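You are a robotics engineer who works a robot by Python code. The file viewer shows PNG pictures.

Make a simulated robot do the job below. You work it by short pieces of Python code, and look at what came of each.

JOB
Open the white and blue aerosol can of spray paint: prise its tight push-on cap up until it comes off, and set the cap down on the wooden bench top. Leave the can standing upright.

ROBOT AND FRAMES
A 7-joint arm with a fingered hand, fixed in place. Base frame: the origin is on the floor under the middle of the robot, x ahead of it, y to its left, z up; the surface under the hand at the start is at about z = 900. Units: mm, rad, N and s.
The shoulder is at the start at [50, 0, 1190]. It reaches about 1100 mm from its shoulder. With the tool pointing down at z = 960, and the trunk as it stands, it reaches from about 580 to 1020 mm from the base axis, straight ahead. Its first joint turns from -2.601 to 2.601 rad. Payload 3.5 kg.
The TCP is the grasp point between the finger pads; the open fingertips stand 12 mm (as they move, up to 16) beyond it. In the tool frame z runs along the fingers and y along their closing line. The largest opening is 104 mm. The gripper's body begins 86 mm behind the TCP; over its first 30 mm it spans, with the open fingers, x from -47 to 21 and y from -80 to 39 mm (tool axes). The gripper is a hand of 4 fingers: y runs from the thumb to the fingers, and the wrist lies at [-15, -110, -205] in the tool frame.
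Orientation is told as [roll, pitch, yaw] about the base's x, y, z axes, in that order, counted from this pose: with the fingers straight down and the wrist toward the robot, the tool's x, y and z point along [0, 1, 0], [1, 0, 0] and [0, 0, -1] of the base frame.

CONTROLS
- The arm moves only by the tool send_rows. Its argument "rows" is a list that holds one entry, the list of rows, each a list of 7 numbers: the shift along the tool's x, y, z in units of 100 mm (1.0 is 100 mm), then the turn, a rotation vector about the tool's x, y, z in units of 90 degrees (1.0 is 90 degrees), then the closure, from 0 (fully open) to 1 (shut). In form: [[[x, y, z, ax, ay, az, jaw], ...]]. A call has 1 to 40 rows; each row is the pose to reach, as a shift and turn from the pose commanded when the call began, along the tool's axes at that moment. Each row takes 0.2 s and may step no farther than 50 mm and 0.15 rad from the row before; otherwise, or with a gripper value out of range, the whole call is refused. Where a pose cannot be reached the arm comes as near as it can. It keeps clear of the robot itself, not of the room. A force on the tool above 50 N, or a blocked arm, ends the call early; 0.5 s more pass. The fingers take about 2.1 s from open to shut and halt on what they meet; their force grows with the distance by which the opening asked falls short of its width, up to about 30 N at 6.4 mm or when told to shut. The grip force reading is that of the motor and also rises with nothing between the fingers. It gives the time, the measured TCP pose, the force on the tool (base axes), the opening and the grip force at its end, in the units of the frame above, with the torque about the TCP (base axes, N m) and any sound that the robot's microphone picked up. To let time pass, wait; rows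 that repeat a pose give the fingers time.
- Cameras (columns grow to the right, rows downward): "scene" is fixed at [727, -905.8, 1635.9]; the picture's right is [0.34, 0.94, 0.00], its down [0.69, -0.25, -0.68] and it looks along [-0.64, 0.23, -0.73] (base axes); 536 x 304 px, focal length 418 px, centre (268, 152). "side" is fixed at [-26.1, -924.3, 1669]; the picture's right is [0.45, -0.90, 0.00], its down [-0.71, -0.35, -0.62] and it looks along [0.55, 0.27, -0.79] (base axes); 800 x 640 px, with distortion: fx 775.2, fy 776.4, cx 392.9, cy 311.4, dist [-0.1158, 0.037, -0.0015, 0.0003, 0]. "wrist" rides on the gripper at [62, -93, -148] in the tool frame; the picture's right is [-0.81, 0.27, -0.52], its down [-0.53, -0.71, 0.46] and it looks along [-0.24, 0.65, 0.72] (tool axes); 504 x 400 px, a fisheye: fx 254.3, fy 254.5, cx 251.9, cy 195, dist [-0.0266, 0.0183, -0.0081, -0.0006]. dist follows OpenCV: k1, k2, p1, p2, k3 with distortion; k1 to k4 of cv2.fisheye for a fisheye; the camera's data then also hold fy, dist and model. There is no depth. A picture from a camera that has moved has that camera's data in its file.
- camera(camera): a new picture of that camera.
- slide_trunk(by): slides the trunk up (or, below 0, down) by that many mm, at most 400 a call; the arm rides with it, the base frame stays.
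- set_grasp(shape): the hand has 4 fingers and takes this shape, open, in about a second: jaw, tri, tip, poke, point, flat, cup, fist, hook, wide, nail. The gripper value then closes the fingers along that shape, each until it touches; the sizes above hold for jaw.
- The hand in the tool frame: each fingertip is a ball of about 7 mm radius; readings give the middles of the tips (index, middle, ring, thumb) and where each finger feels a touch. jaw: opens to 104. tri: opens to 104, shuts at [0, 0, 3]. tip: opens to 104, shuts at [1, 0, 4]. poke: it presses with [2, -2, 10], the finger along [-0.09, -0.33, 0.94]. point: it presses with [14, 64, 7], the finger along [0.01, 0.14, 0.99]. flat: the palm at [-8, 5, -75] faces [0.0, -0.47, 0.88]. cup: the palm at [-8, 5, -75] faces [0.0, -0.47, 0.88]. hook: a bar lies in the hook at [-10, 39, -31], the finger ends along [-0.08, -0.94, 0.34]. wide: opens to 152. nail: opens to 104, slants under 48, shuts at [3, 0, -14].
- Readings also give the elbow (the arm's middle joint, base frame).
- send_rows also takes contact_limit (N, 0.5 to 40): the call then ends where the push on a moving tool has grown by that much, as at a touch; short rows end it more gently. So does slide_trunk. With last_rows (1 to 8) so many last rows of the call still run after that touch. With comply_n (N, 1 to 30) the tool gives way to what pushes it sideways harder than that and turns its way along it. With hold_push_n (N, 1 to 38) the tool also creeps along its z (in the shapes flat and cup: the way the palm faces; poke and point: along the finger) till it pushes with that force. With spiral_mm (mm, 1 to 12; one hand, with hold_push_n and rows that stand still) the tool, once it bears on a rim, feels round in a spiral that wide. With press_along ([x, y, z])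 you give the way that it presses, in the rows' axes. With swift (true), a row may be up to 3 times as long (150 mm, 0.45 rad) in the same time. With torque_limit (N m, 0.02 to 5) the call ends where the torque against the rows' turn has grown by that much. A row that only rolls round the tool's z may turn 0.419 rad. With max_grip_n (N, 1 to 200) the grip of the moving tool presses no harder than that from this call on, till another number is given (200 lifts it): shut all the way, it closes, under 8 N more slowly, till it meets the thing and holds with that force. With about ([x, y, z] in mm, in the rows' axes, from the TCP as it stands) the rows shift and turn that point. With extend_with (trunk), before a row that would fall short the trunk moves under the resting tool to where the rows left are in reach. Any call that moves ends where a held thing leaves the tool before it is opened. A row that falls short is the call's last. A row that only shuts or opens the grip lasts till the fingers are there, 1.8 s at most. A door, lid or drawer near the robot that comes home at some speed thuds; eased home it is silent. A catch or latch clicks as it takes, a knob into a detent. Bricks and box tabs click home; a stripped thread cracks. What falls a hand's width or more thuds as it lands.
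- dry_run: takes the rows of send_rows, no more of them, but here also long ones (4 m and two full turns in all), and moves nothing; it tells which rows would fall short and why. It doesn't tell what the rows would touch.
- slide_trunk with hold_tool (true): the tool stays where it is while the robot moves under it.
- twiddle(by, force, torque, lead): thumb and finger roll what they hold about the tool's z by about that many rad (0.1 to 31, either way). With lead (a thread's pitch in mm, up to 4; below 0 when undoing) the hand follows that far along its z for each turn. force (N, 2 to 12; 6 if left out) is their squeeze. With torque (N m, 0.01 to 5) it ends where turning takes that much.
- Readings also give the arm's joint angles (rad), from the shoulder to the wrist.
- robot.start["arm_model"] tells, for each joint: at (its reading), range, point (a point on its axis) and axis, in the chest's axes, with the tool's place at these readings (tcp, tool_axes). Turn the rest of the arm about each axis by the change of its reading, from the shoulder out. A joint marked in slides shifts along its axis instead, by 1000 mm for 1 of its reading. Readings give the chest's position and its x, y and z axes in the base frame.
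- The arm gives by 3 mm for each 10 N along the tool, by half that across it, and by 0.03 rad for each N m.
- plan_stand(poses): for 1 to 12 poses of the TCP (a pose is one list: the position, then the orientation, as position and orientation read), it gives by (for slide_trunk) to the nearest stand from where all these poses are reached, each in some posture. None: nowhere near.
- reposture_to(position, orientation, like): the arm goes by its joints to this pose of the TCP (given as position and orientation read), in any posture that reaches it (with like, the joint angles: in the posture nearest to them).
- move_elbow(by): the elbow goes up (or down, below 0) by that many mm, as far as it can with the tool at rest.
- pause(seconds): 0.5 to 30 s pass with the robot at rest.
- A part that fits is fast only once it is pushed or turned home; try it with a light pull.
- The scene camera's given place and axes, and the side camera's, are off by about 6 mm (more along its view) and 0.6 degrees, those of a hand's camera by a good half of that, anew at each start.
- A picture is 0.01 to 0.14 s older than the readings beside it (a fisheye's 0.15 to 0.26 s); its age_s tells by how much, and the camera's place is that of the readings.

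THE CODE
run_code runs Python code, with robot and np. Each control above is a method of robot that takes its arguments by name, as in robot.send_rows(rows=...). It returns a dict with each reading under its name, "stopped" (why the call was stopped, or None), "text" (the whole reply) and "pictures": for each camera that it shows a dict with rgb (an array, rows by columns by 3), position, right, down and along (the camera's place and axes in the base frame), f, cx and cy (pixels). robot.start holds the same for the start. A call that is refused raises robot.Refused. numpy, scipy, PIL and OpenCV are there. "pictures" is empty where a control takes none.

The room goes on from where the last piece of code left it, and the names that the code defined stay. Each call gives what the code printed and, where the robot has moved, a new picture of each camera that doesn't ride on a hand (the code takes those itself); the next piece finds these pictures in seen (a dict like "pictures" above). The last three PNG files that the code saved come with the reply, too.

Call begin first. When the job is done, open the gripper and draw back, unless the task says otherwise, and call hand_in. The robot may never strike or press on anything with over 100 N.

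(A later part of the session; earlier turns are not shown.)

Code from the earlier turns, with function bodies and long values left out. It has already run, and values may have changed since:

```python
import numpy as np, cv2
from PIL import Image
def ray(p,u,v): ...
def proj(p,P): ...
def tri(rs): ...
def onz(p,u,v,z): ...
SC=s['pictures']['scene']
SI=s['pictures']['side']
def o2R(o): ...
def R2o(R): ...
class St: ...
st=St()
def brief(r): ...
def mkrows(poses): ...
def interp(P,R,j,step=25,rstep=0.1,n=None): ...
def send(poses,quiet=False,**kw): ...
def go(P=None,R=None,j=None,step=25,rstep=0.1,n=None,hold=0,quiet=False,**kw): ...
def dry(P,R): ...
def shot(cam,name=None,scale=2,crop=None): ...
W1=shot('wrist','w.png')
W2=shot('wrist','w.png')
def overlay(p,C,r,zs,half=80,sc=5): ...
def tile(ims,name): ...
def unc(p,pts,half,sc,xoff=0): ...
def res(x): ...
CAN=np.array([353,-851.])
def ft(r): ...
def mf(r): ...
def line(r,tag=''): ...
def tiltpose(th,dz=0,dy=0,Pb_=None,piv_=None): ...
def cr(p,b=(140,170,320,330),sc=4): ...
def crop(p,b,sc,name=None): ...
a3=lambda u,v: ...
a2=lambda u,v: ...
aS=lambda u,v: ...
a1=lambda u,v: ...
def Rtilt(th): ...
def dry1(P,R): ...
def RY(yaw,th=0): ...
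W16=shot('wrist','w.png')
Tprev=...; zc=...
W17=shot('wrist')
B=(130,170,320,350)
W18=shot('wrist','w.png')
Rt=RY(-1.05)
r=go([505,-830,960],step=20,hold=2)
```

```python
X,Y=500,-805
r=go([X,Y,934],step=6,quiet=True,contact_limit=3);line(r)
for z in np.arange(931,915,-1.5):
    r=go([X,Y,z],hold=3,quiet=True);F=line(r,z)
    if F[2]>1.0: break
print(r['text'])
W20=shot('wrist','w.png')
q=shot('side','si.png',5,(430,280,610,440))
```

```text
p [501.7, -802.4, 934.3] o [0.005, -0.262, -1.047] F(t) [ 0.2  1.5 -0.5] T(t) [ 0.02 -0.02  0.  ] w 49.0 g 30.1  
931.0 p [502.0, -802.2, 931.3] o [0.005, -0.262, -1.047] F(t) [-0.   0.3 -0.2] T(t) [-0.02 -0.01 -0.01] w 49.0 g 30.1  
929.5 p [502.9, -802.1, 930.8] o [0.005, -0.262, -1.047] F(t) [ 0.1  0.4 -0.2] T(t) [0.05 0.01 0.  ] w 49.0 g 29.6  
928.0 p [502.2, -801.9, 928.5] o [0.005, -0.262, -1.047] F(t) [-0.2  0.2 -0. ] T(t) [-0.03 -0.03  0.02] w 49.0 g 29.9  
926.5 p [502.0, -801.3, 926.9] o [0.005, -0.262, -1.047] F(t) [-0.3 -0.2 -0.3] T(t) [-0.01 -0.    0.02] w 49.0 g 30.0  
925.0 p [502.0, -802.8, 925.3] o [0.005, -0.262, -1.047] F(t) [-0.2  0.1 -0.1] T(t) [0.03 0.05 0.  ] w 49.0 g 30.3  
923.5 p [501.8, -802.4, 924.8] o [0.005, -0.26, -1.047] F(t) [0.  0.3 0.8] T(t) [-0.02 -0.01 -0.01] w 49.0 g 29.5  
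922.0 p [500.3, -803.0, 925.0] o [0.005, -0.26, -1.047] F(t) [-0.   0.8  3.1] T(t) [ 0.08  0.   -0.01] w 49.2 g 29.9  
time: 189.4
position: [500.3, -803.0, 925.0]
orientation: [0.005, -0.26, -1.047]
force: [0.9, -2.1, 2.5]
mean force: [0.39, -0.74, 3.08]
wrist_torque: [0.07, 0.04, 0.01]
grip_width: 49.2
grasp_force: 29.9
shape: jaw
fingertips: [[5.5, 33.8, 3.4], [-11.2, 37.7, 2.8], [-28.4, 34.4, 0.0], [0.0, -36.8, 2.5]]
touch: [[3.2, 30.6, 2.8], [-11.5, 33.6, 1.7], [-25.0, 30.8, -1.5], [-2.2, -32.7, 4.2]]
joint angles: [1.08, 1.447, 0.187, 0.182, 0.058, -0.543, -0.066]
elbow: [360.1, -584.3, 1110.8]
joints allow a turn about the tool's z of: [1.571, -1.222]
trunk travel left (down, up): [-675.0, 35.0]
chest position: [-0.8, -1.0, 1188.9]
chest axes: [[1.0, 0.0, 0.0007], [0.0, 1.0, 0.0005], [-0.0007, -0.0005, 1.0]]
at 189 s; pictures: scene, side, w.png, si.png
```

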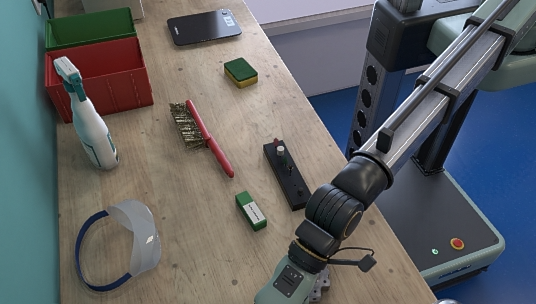

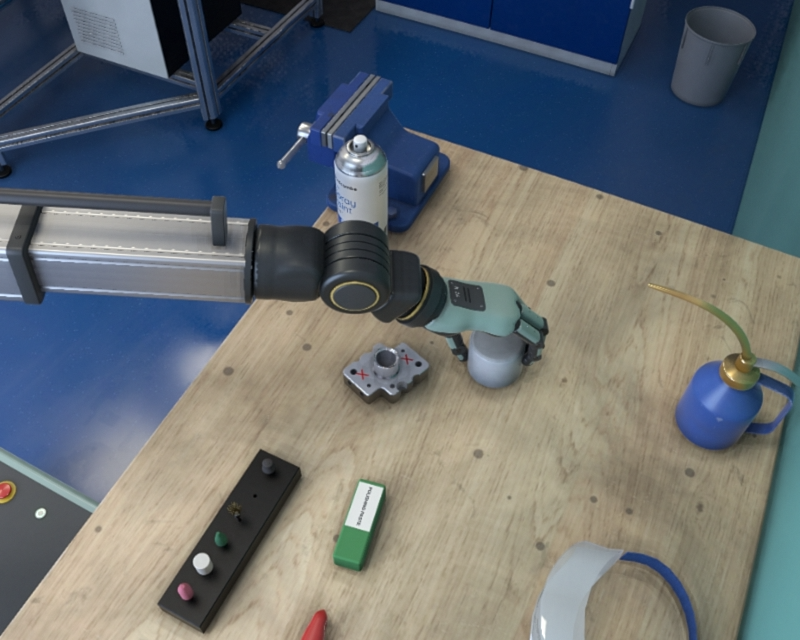

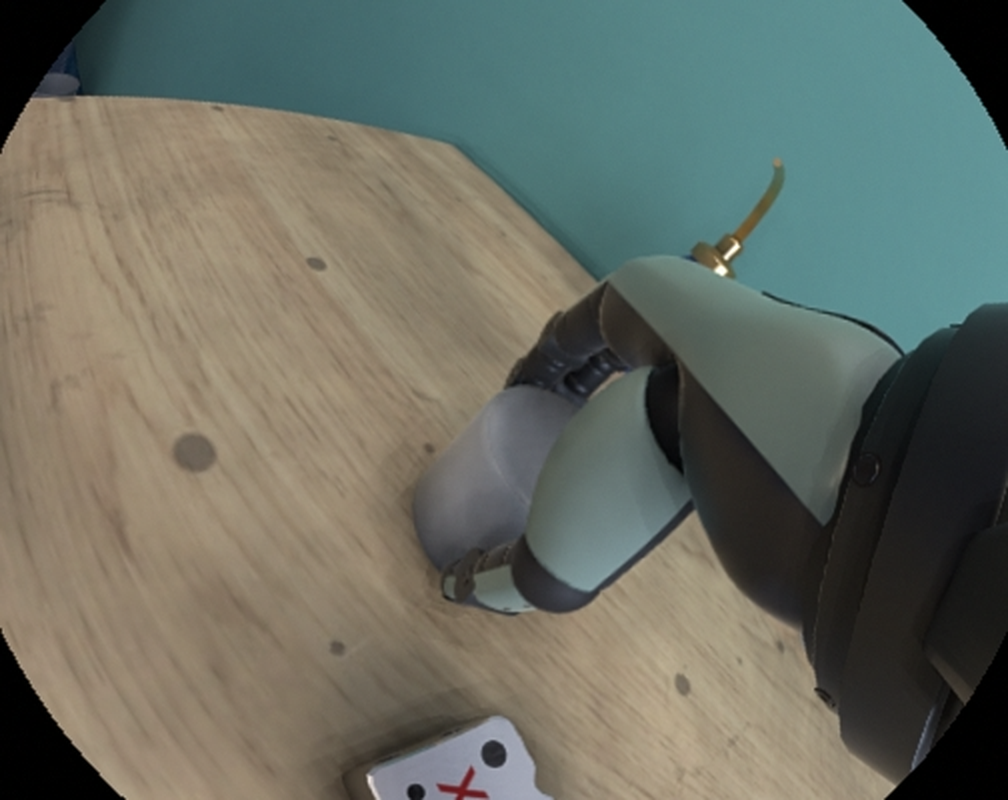

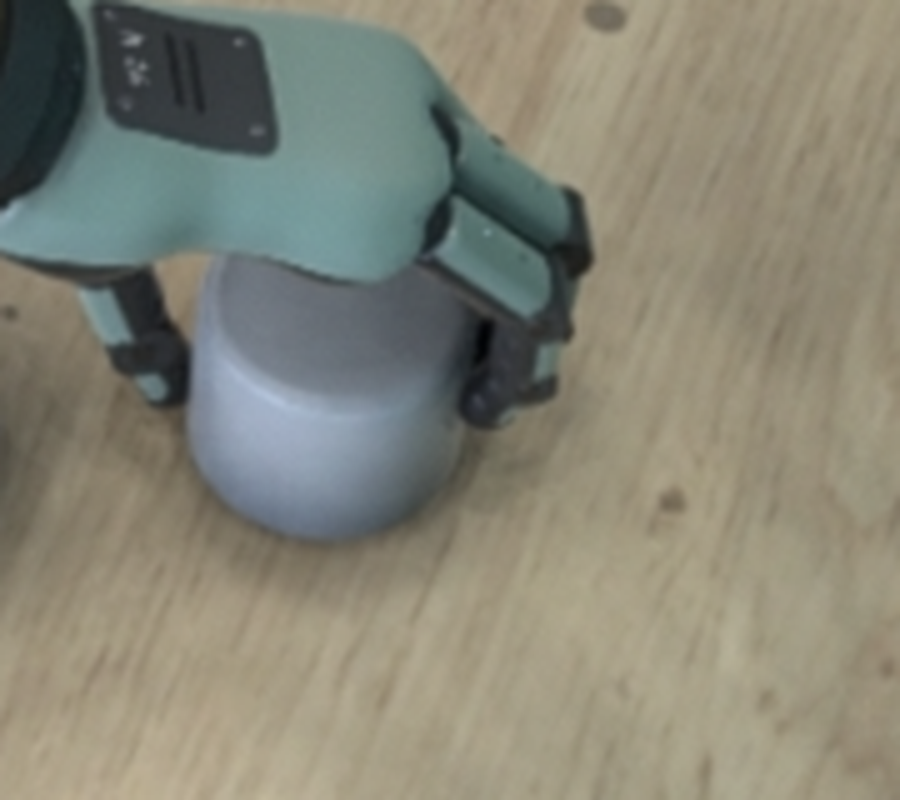

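```python
go([X,Y,923],hold=1,quiet=True)
for j in (0.42,0.35,0.29):
    r=go(j=j,hold=3,quiet=True);line(r,j)
r=go([X,Y,932],step=3,hold=1,quiet=True);line(r)
r=go(j=0.1,hold=3,quiet=True);line(r)
r=go([X,Y,1000],step=10,quiet=True);line(r)
go([X,Y+20,1170],RY(-0.9,-0.1),j=0.0,step=25,quiet=True)
r=go([550,-620,1150],RY(-0.3,0),step=20,hold=3)
W21=shot('wrist','w.png')
```

```text
0.42 p [501.2, -803.0, 924.4] o [0.006, -0.261, -1.048] F(t) [-0.1 -0.1  0.8] T(t) [0.02 0.02 0.  ] w 56.9 g 7.3  
0.35 p [501.3, -803.1, 924.0] o [0.005, -0.262, -1.048] F(t) [-0.  -0.   0.4] T(t) [0.01 0.04 0.01] w 67.5 g 0.0  
0.29 p [501.3, -803.1, 924.0] o [0.005, -0.262, -1.048] F(t) [0.2 0.  0.2] T(t) [ 0.03  0.01 -0.01] w 73.3 g 0.1  
 p [501.5, -803.8, 932.4] o [0.005, -0.262, -1.048] F(t) [-0.5 -0.5 -1.3] T(t) [-0.    0.02  0.  ] w 73.3 g 0.1  
 p [501.2, -803.6, 932.6] o [0.005, -0.262, -1.048] F(t) [ 0.1 -0.1  0. ] T(t) [ 0.01 -0.03  0.02] w 93.8 g 0.2  
 p [501.9, -803.6, 1000.8] o [0.005, -0.262, -1.048] F(t) [0.2 0.5 0.4] T(t) [-0.01  0.02  0.  ] w 93.8 g 0.1  
time 203.7 | posit [551.4, -618.3, 1150.1] | orien [0.002, 0.002, -0.301] | force [-0.7, -0.7, 0.5] | wrist [-0.01, 0.01, 0.02] | grip_ 95.4 | grasp 0.1 | stop None
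    mean force: [0.23, 0.7, -0.01]
    joints allow a turn about the tool's z of: [2.443, -0.698]
at 205 s; pictures: scene, side, w.png
```

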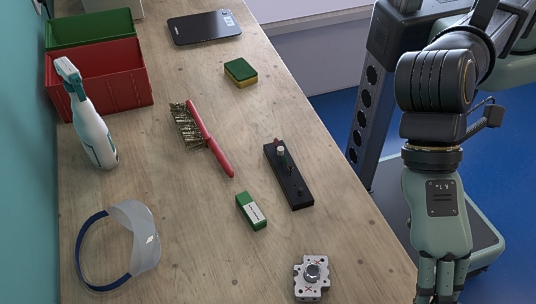

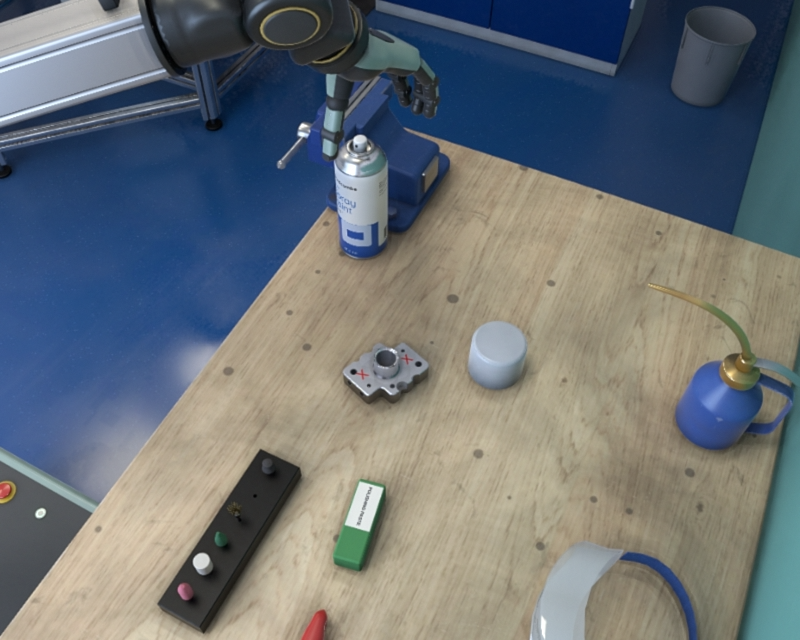

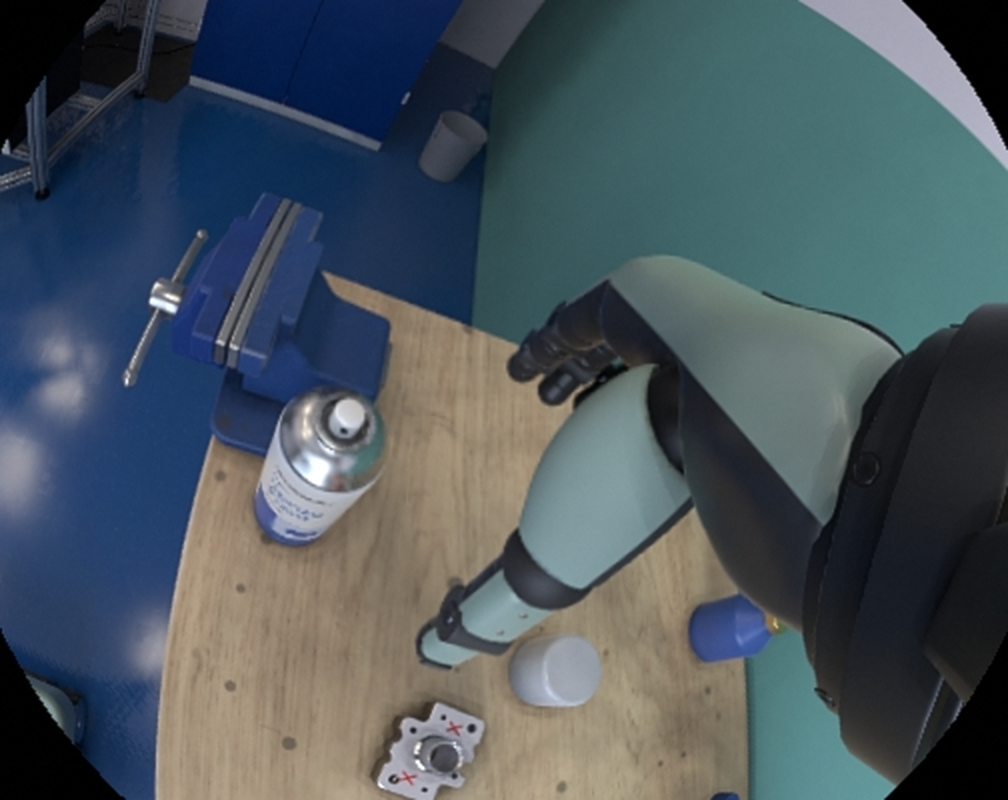

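```python
print('nozzle top',tri([ray(W21,350/2-.25,412/2-.25),ray(W18,426/2-.25,574/2-.25),ray(SI,260+402/4-.4,30+437/4-.4)]))
C2=np.array([601.,-569.5])
tile([overlay(q,C2,32.3,[1046,902]) for q in (W21,W18)],'o1.png')
```

```text
nozzle top (array([ 597.79035388, -571.58418696, 1081.79191648]), [np.float64(1.3807942088782559), np.float64(1.3767555260405293), np.float64(0.2538509062343218)])
at 205 s; pictures: o1.png
```

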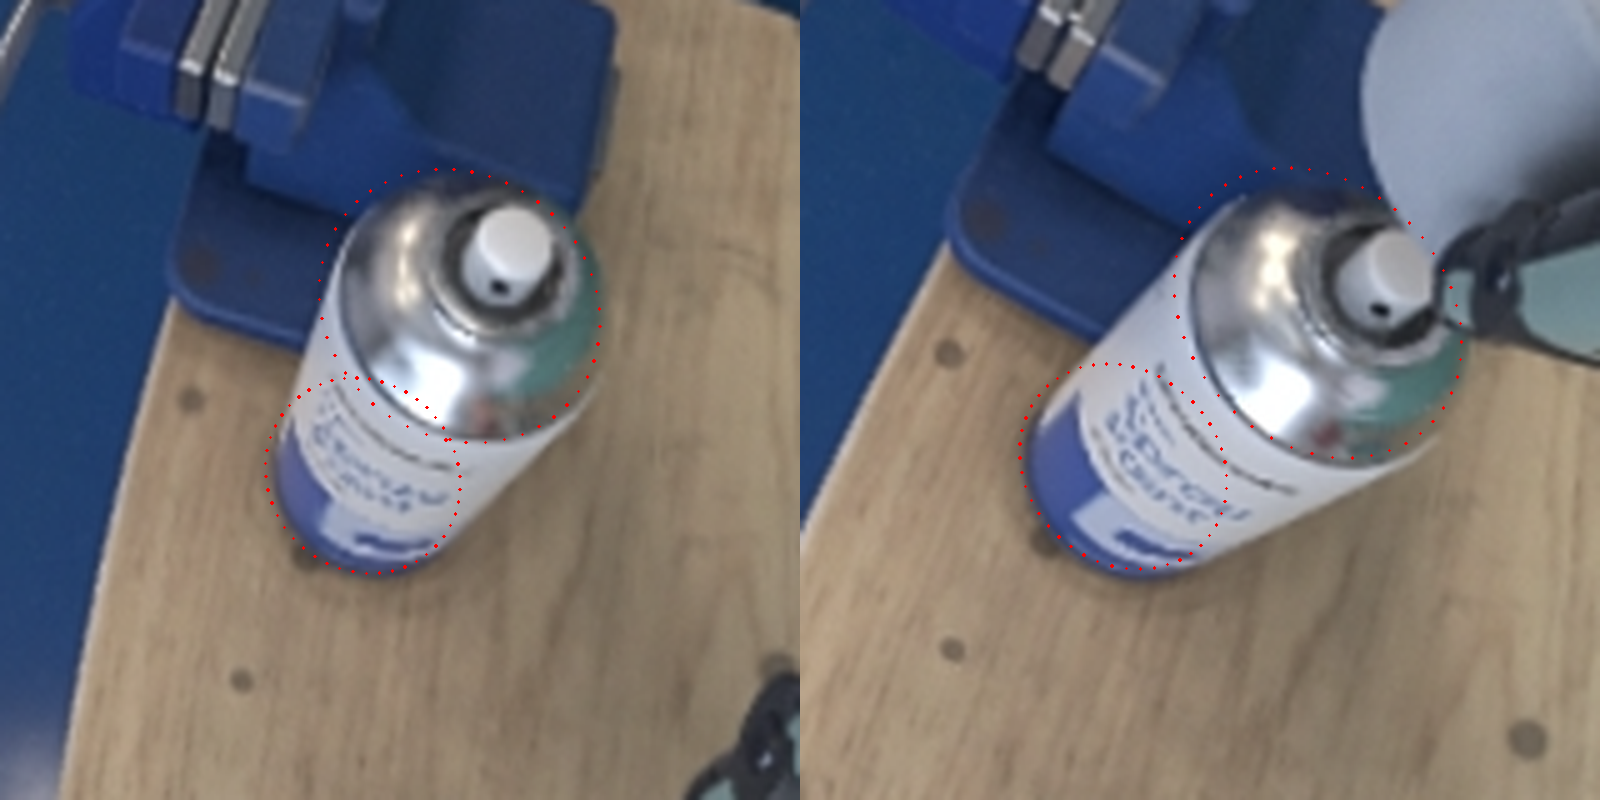

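```python
C2=np.array([599.5,-571.3])
Rt=RY(-0.45)
Pg=np.array([*C2,1035.])-Rt@np.array([-5.5,0.5,0])-np.array([1.2,1.5,1.0])
go([Pg[0],Pg[1],1130],Rt,step=15,hold=1,quiet=True)
r=go([Pg[0],Pg[1],1055],step=8,contact_limit=3,quiet=True);line(r)
if not r['stopped']:
    r=go(Pg,step=3,contact_limit=2,quiet=True);line(r)
r=robot.pause(seconds=1);brief(r)
W22=shot('wrist','w.png')
q=shot('side','si.png',4,(260,50,460,280))
```

```text
p [602.6, -565.3, 1055.2] o [-0.003, -0.001, -0.45] F(t) [ 0.  -0.1 -1. ] T(t) [-0.    0.04 -0.02] w 95.4 g 0.1  
 p [602.4, -566.3, 1034.5] o [-0.001, -0.001, -0.449] F(t) [-0.2  0.3  0.6] T(t) [ 0.01  0.03 -0.02] w 95.4 g 0.1  
time 215.4 | posit [602.4, -566.2, 1034.6] | orien [-0.002, -0.002, -0.449] | force [-0.6, 0.2, -0.7] | wrist [0.01, 0.0, 0.03] | grip_ 95.4 | grasp 0.0 | stop None
    mean force: [0.2, -0.1, -0.03]
at 217 s; pictures: scene, side, w.png, si.png
```

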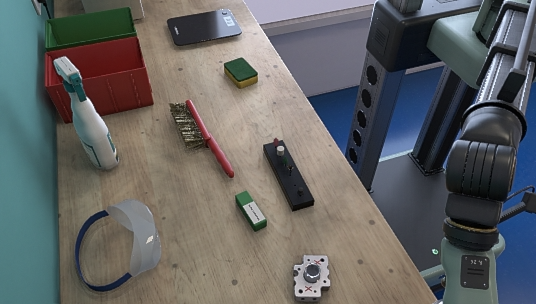

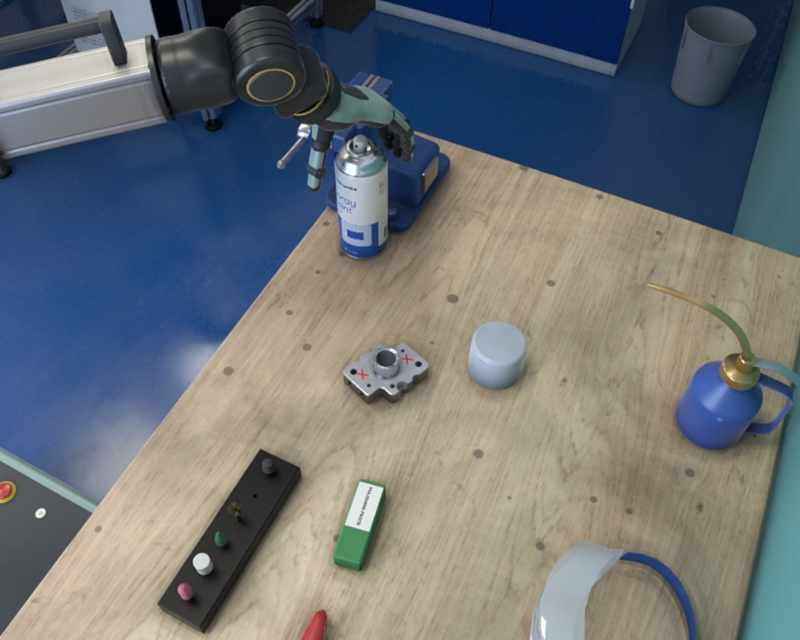

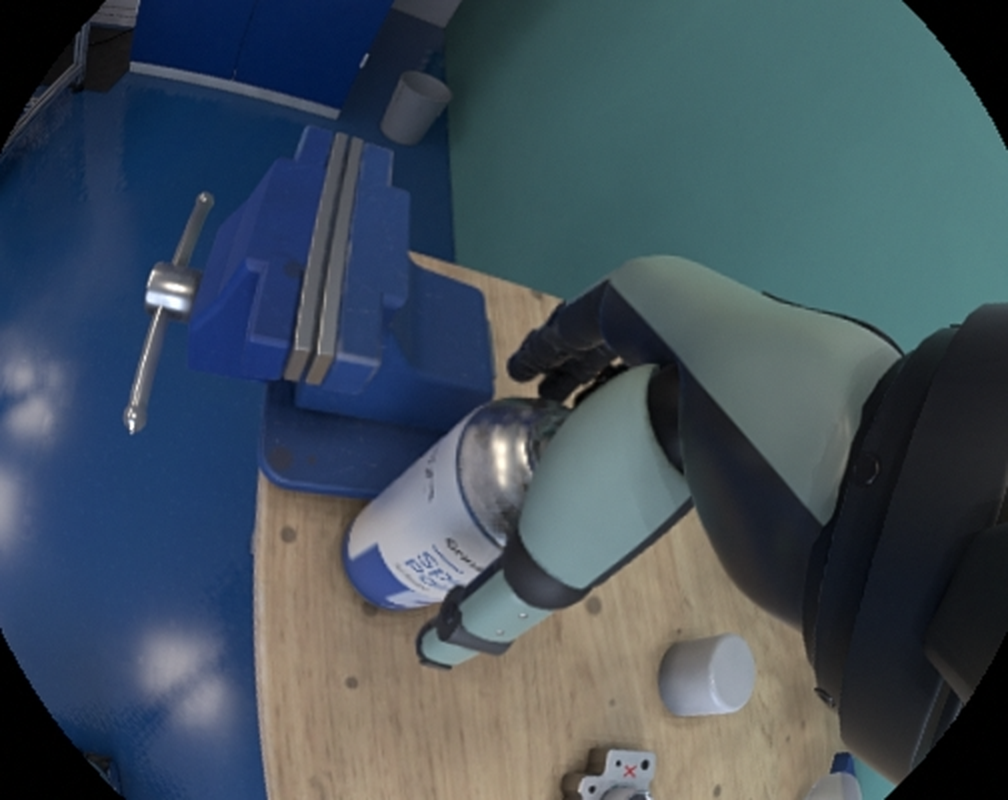

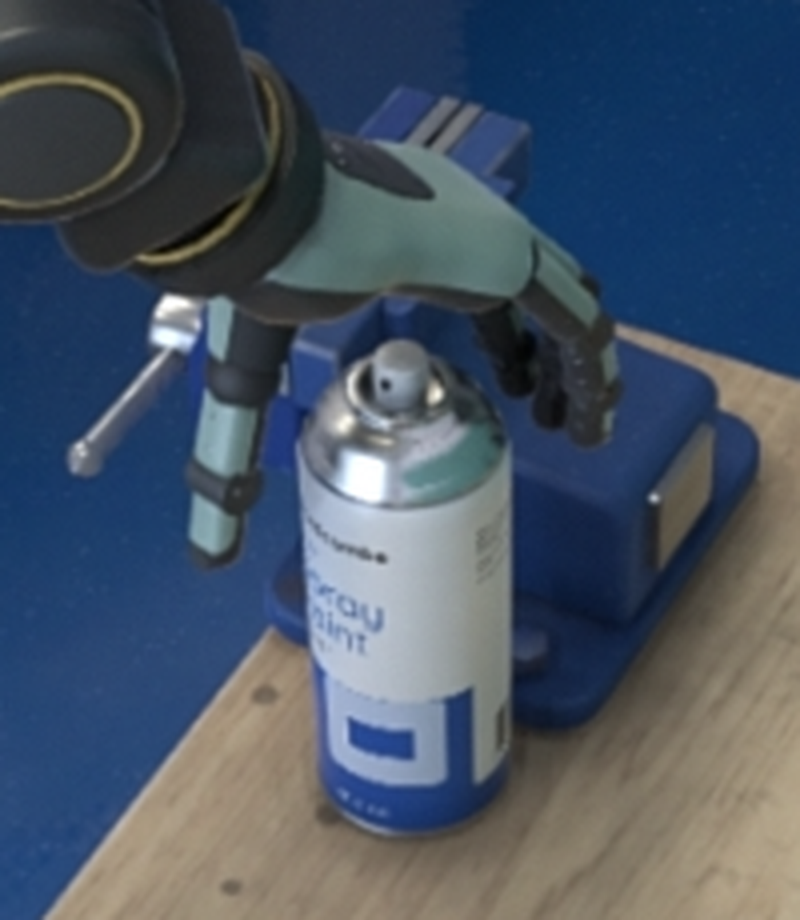

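```python
for j in (0.25,0.32,0.37):
    r=go(j=j,hold=2,max_grip_n=6,quiet=True);line(r,j)
r=go(j=0.45,hold=4,quiet=True);line(r)
r=go(j=1.0,hold=4,max_grip_n=22,quiet=True);line(r)
print(r['text'])
Pc=st.p.copy()
r=go(Pc+[-2,0,5],step=2.5,hold=2,quiet=True);line(r)
r=go(Pc+[-10,0,15],step=4,hold=3,quiet=True);line(r)
W23=shot('wrist','w.png')
q=shot('side','si.png',4,(260,50,460,280))
```

```text
0.25 p [602.4, -566.2, 1034.6] o [-0.002, -0.002, -0.449] F(t) [-0.1  0.1  0. ] T(t) [-0.02 -0.   -0.03] w 79.4 g 0.1  
0.32 p [602.5, -566.3, 1034.5] o [-0.002, -0.002, -0.449] F(t) [0.  0.2 0.2] T(t) [-0.01  0.   -0.01] w 71.9 g 0.0  
0.37 p [602.7, -566.3, 1034.7] o [-0.004, -0.003, -0.449] F(t) [0.1 0.9 0.4] T(t) [-0.02  0.01 -0.03] w 66.9 g 0.0  
 p [602.7, -566.4, 1034.4] o [-0.002, -0.003, -0.449] F(t) [0.1 1.3 0.6] T(t) [-0.08  0.    0.  ] w 58.6 g 6.0  
 p [602.5, -566.3, 1034.3] o [-0.002, -0.002, -0.449] F(t) [-0.3  0.5  0.2] T(t) [ 0.06 -0.03  0.01] w 54.0 g 22.0  
time: 226.2
position: [602.5, -566.3, 1034.3]
orientation: [-0.002, -0.002, -0.449]
force: [-0.1, -0.6, -1.0]
mean force: [0.36, -0.51, 0.15]
wrist_torque: [0.0, 0.07, -0.01]
grip_width: 54.0
grasp_force: 22.0
shape: jaw
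fingertips: [[6.3, 34.5, 3.6], [-11.2, 38.3, 3.9], [-28.8, 33.2, 0.7], [0.9, -36.5, 3.5]]
touch: [[4.3, 30.7, 4.9], [-11.0, 32.5, 4.9], [-25.6, 27.6, 0.5], [0.3, -30.7, 2.4]]
joint angles: [0.871, 1.644, 0.15, 0.147, 0.284, -1.059, -0.487]
elbow: [433.4, -455.2, 1231.5]
joints allow a turn about the tool's z of: [2.443, -1.745]
trunk travel left (down, up): [-675.0, 35.0]
chest position: [-0.5, -1.0, 1188.9]
chest axes: [[1.0, 0.0, 0.0004], [0.0, 1.0, 0.0005], [-0.0004, -0.0005, 1.0]]
 p [598.4, -566.8, 1038.3] o [-0.002, -0.002, -0.449] F(t) [ 0.1 -0.3 -4.1] T(t) [-0.01  0.07  0.  ] w 53.6 g 21.9  
 p [591.7, -566.8, 1050.8] o [-0.002, -0.002, -0.449] F(t) [-0.1  0.2 -3.9] T(t) [0.02 0.08 0.01] w 53.3 g 22.1
at 229 s; pictures: scene, side, w.png, si.png
```

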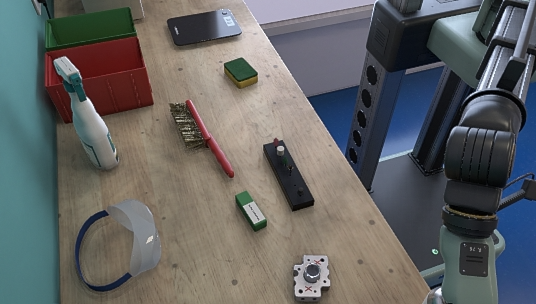

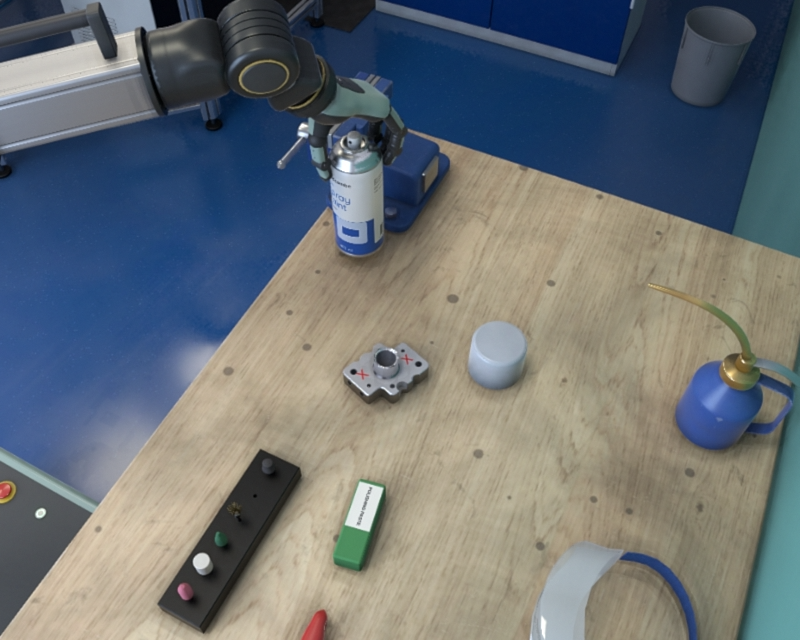

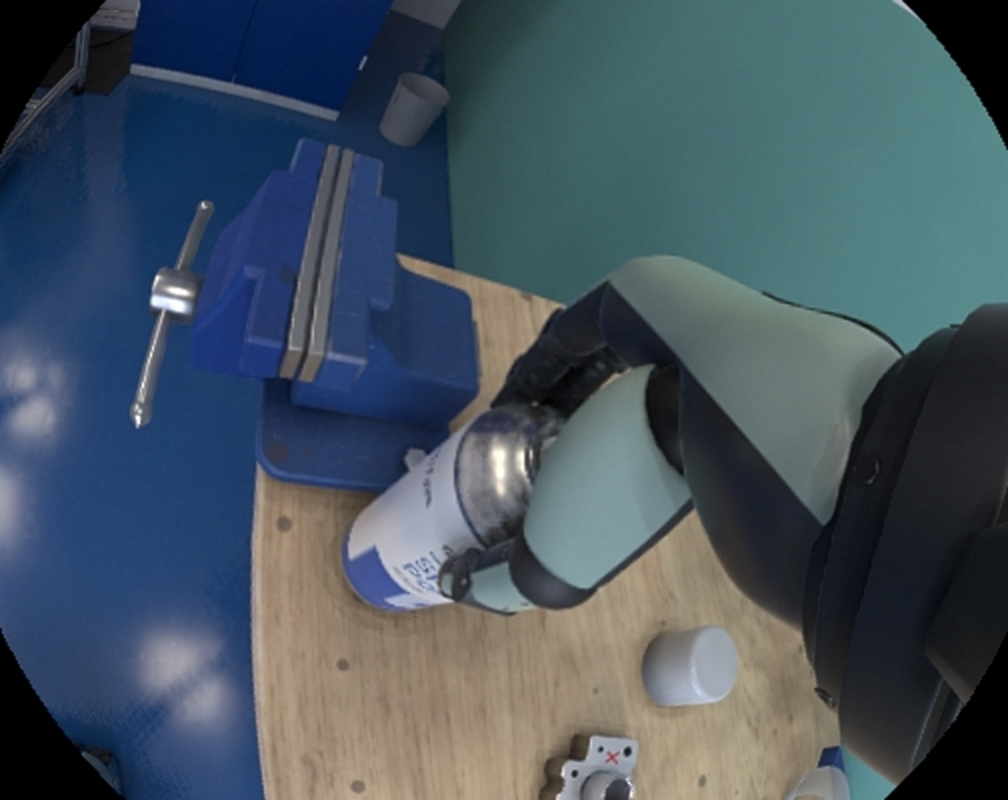

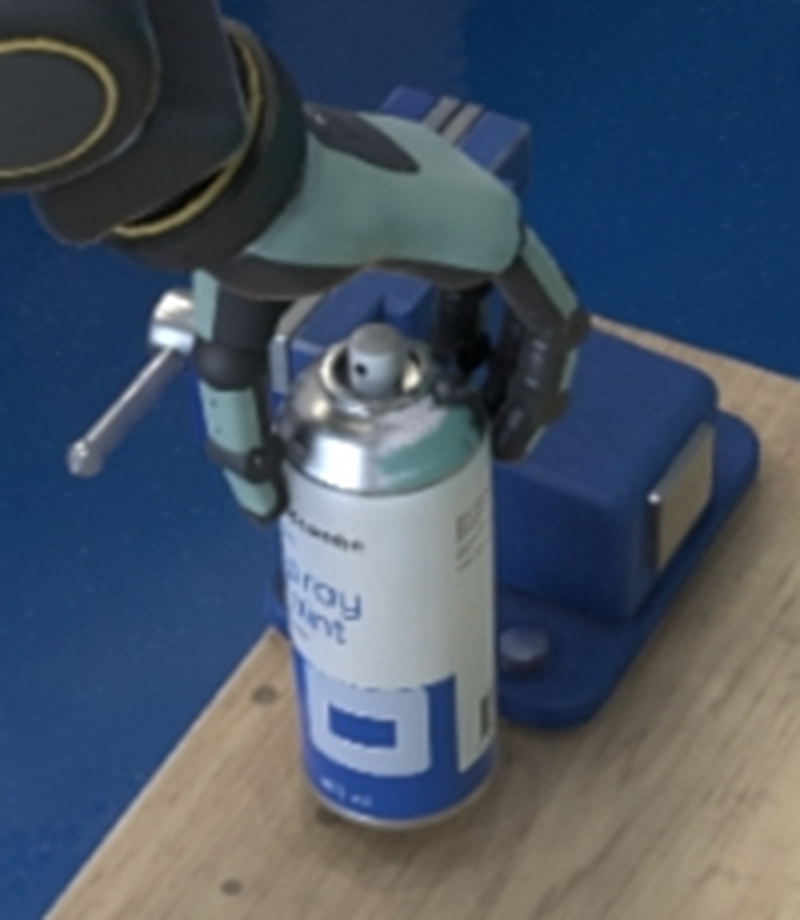

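```python
go([570,-590,1120],step=12,quiet=True)
Rt=RY(-1.53)
Pd=np.array([*CAN,1120.])-Rt@np.array([-6,0.5,0])-np.array([1.2,1.5,0])
r=go(Pd,Rt,step=14,rstep=0.05,hold=1,quiet=True);line(r)
r=go([Pd[0],Pd[1],1044],step=8,contact_limit=3,quiet=True);line(r)
if not r['stopped']:
  for z in np.arange(1040,1026,-1.5):
    r=go([Pd[0],Pd[1],z],hold=3,quiet=True);F=line(r,z)
    if F[2]>-0.8: break
W24=shot('wrist','w.png')
q=shot('side','si.png',4,(400,320,620,540))
```

```text
p [359.7, -849.5, 1121.6] o [0.002, 0.003, -1.527] F(t) [-0.8  0.4 -4.5] T(t) [-0.02  0.02  0.  ] w 53.3 g 21.7  
 p [358.7, -851.6, 1044.9] o [0.002, 0.005, -1.527] F(t) [ 0.5 -0.2 -3.7] T(t) [-0.06  0.08  0.04] w 53.2 g 21.9  
1040.0 p [359.1, -849.8, 1041.0] o [0.002, 0.003, -1.527] F(t) [-0.1 -0.1 -3.7] T(t) [0.01 0.04 0.01] w 53.1 g 21.4  
1038.5 p [359.1, -849.1, 1038.3] o [0.002, 0.003, -1.527] F(t) [-0.1  0.2 -4. ] T(t) [-0.02  0.03  0.03] w 53.2 g 21.8  
1037.0 p [358.8, -850.8, 1037.1] o [0.002, 0.003, -1.527] F(t) [ 0.3 -0.  -4.1] T(t) [0.02 0.03 0.01] w 53.2 g 21.4  
1035.5 p [358.5, -850.1, 1036.2] o [0.002, 0.003, -1.527] F(t) [ 0.2 -0.2 -3.9] T(t) [ 0.05  0.02 -0.01] w 53.2 g 22.0  
1034.0 p [359.3, -850.2, 1034.6] o [0.002, 0.003, -1.527] F(t) [-0.1  0.1 -3.6] T(t) [-0.    0.05  0.01] w 53.2 g 22.0  
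1032.5 p [359.5, -849.9, 1035.2] o [0.002, 0.001, -1.527] F(t) [ 0.5  0.8 -0.4] T(t) [-0.05 -0.   -0.02] w 53.2 g 21.8
at 246 s; pictures: scene, side, w.png, si.png
```

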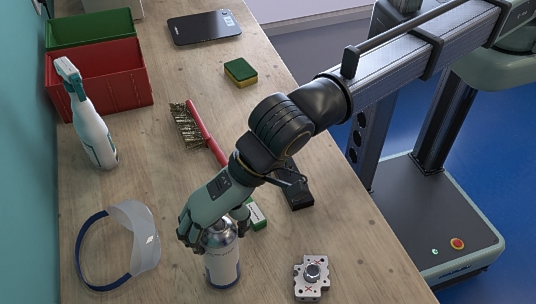

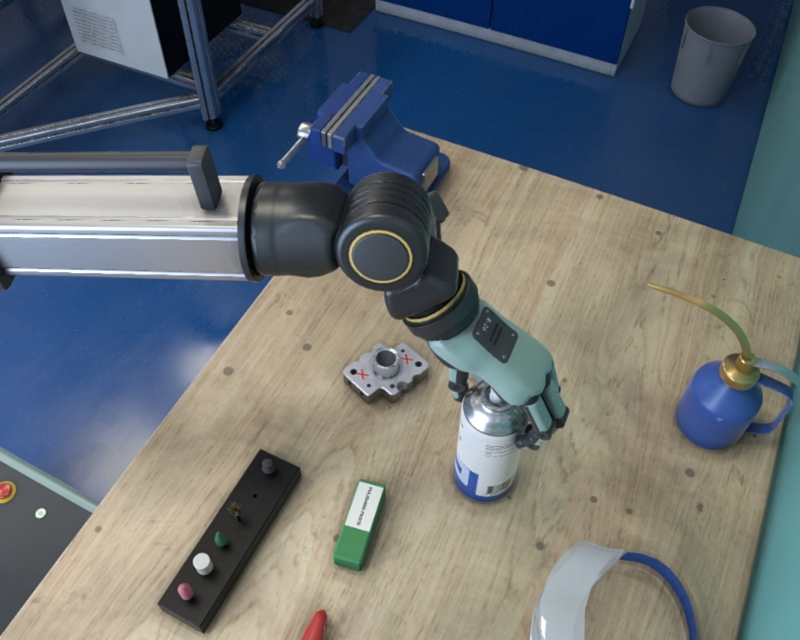

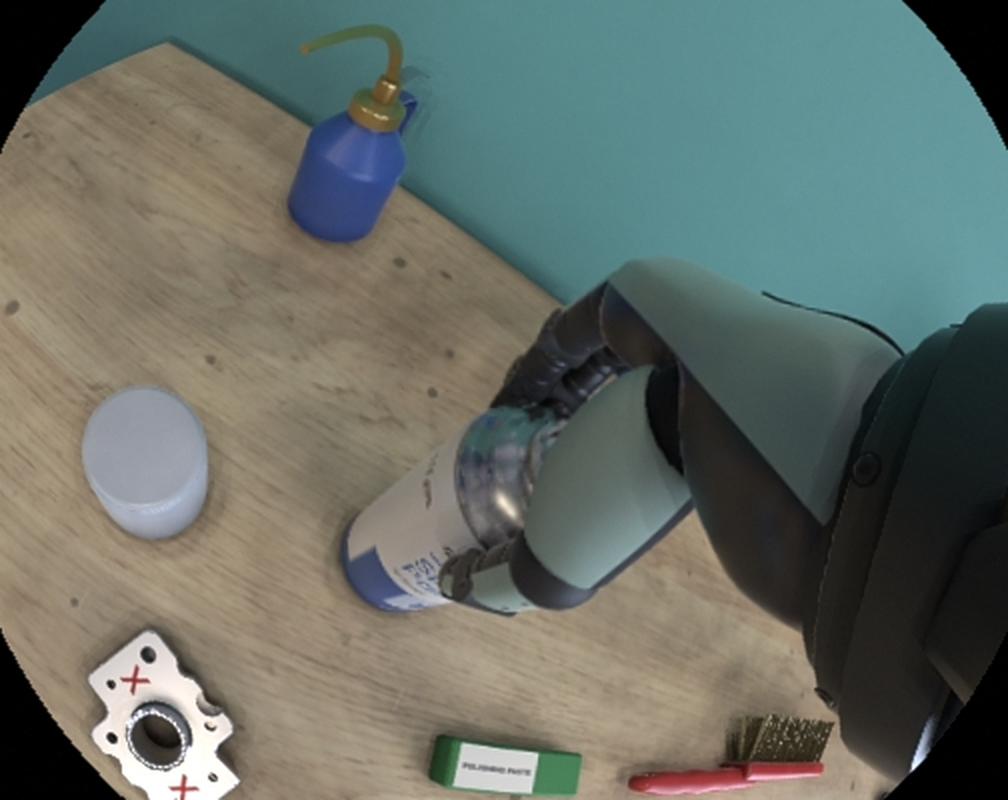

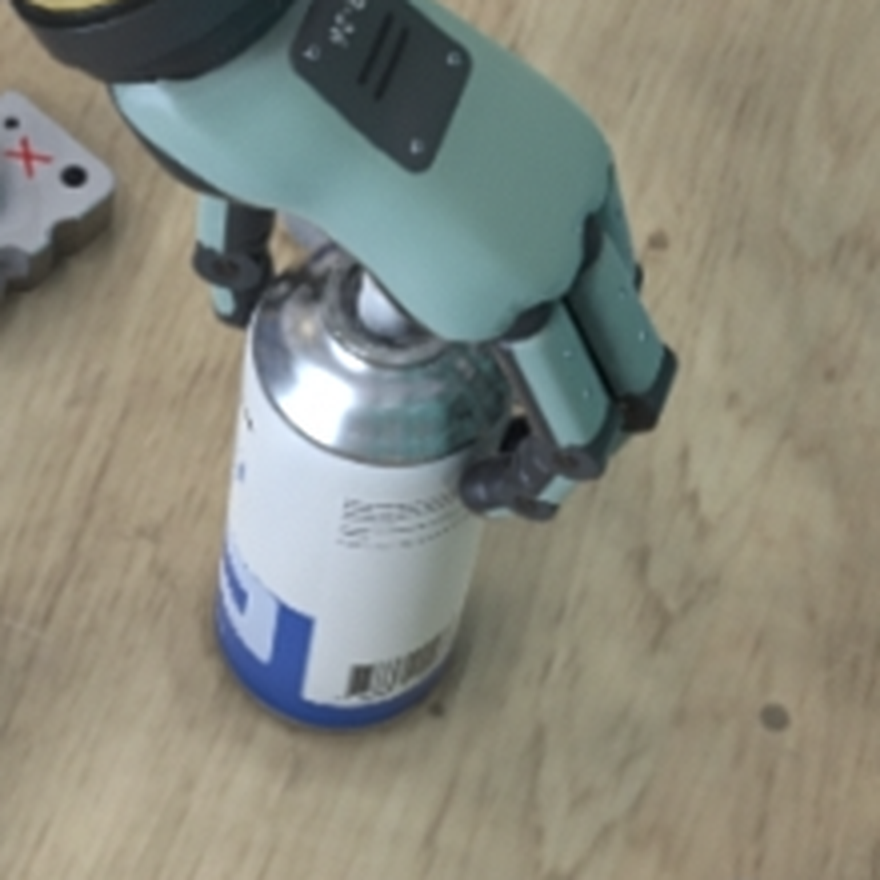

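```python
for j in (0.42,0.33,0.05):
    r=go(j=j,hold=4,quiet=True);line(r,j)
r=go(st.p+[0,0,110],step=10,quiet=True);line(r)
r=go([300,-700,1220],RY(-1.2),j=0.0,step=20,hold=2)
r=robot.pause(seconds=3);brief(r)
W25=shot('wrist','w.png')
a=shot('side');b=shot('scene')
tile([Image.fromarray(SI['rgb']),Image.fromarray(a['rgb'])],'si.png')
tile([crop(SC,(0,0,400,304),2),crop(b,(0,0,400,304),2)],'sc.png')
```

```text
0.42 p [358.7, -849.1, 1034.0] o [0.0, 0.003, -1.527] F(t) [0.5 0.8 0.4] T(t) [ 0.   -0.02  0.01] w 64.9 g 0.0  
0.33 p [358.6, -849.0, 1034.1] o [0.0, 0.003, -1.527] F(t) [0.1 0.2 0. ] T(t) [-0.    0.01  0.01] w 70.6 g 0.1  
0.05 p [358.6, -848.9, 1034.1] o [0.0, 0.003, -1.527] F(t) [0.3 0.3 0.1] T(t) [ 0.01  0.01 -0.01] w 96.5 g 0.0  
 p [360.7, -849.3, 1143.1] o [0.0, 0.003, -1.527] F(t) [ 0.1 -0.6  0.3] T(t) [0.03 0.01 0.  ] w 96.5 g 0.1  
time 255.9 | posit [301.1, -697.7, 1221.2] | orien [0.0, -0.002, -1.197] | force [0.2, -0.3, 0.2] | wrist [-0.03, -0.01, -0.01] | grip_ 96.8 | grasp 0.0 | stop None
    mean force: [-0.11, 0.52, -0.03]
    joints allow a turn about the tool's z of: [1.745, -1.047]
time 259.3 | posit [301.1, -697.7, 1221.2] | orien [0.0, -0.002, -1.197] | force [-0.7, -0.3, -0.9] | wrist [0.0, 0.05, 0.02] | grip_ 96.8 | grasp 0.1 | stop None
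    mean force: [0.0, -0.19, -0.24]
at 262 s; pictures: scene, side, w.png, si.png, sc.png
```

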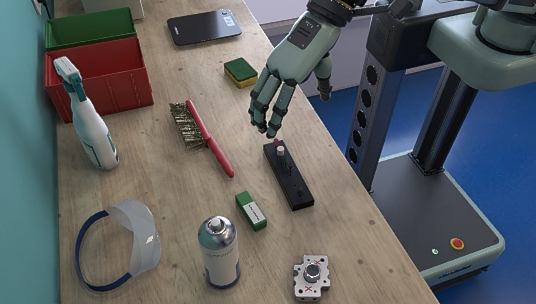

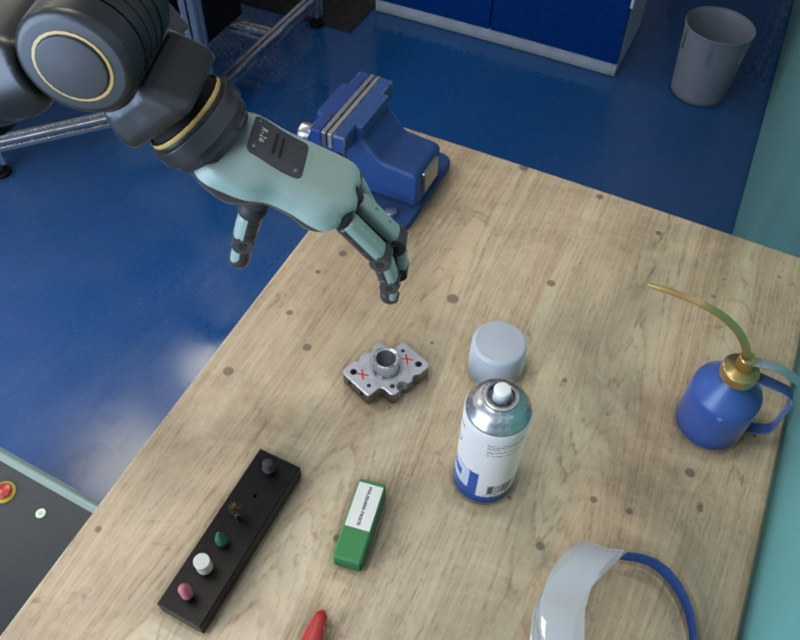

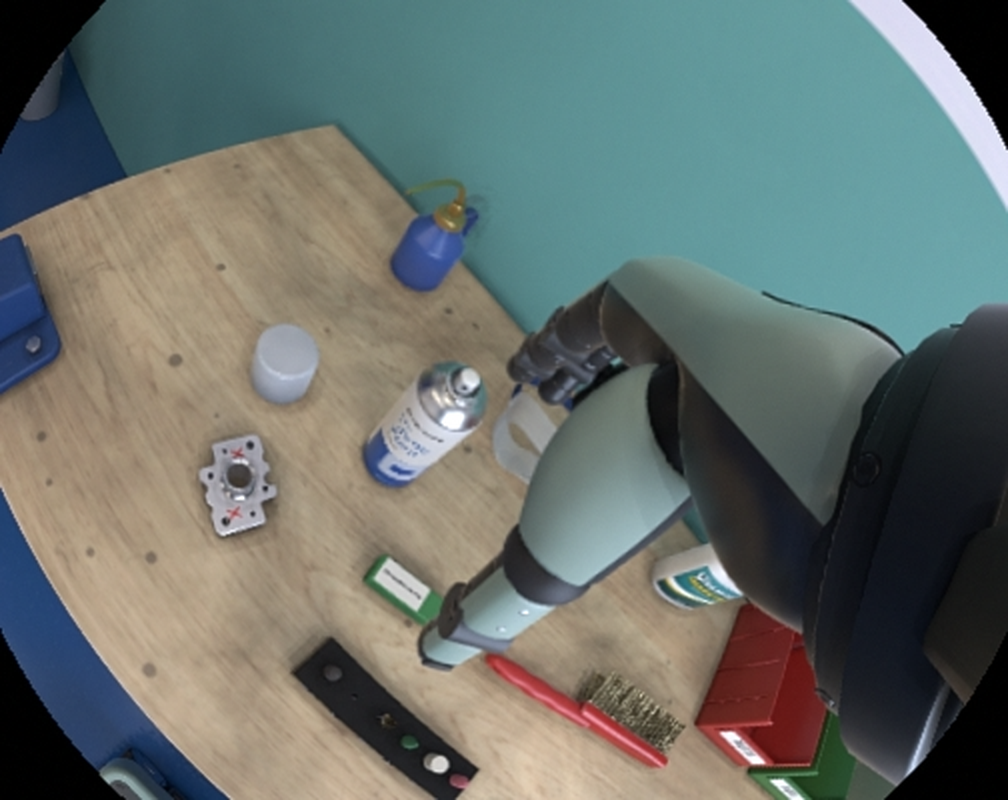

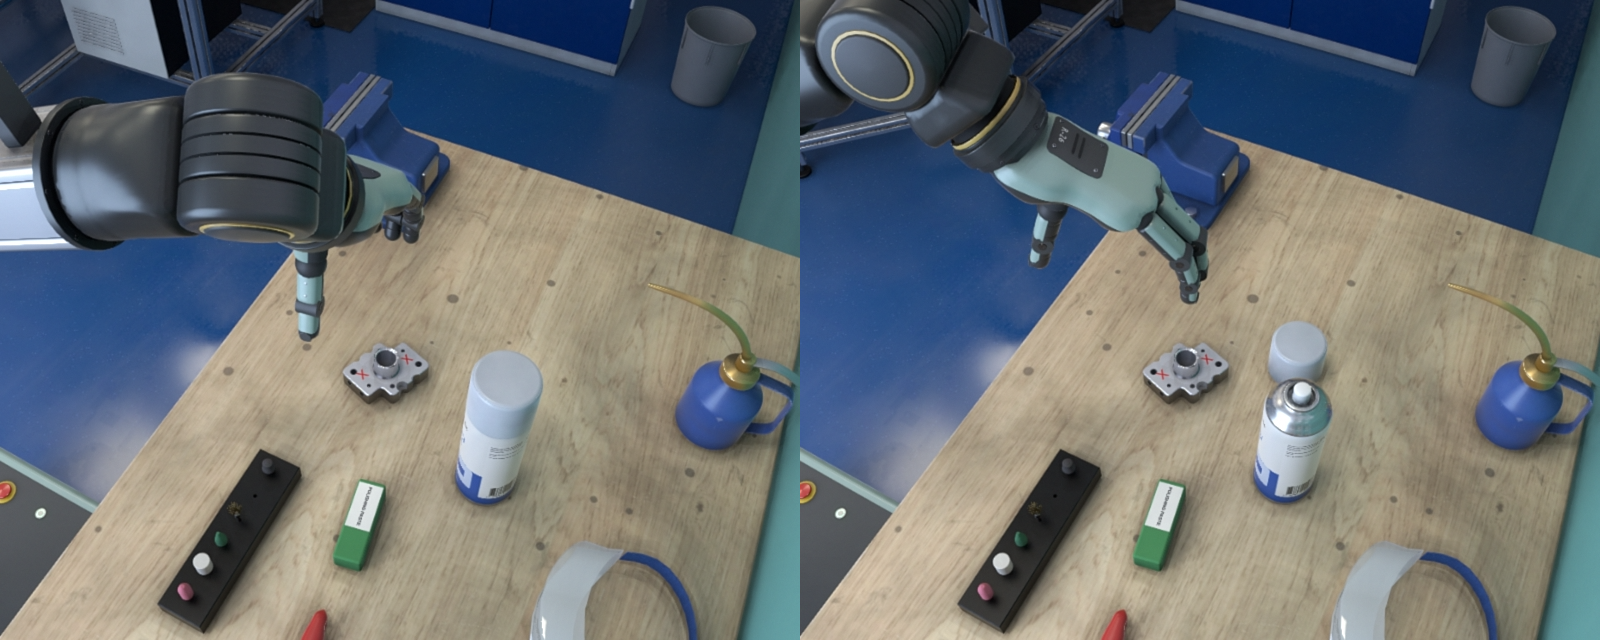

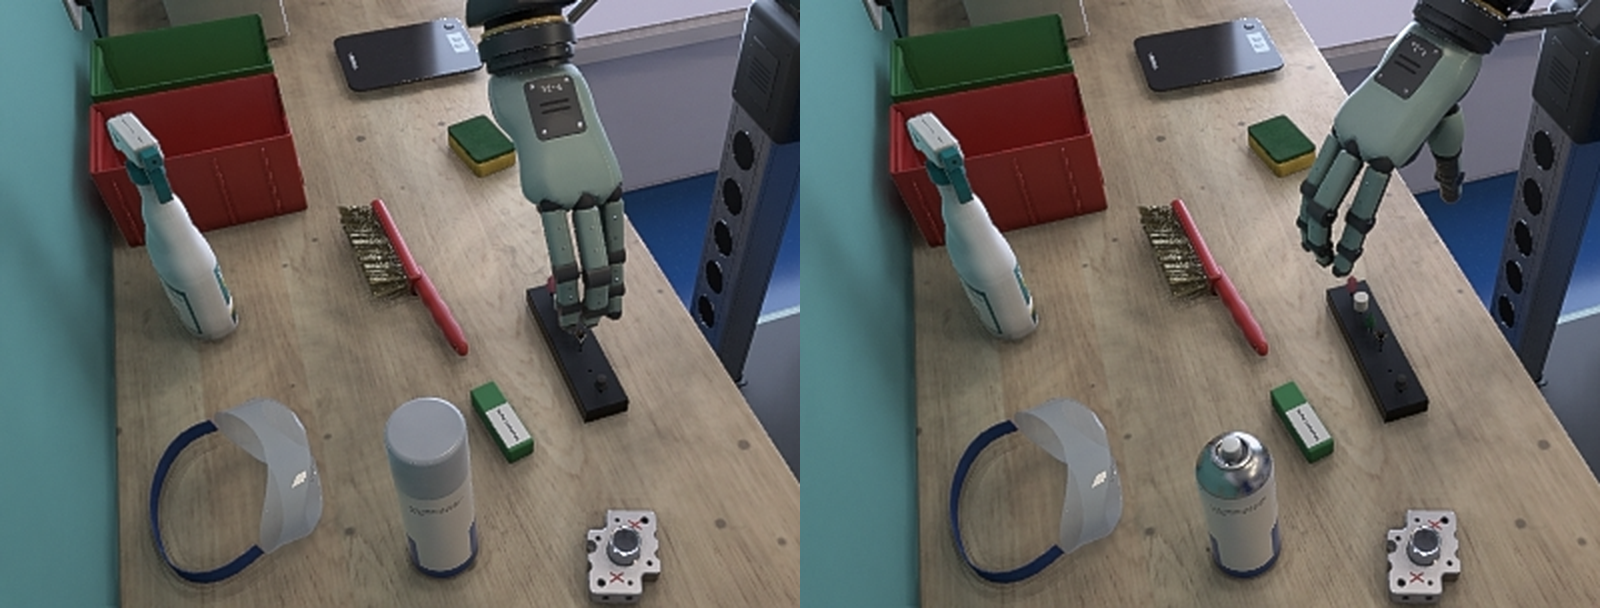

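Request:
hand_in()

```text
Handed in.
```

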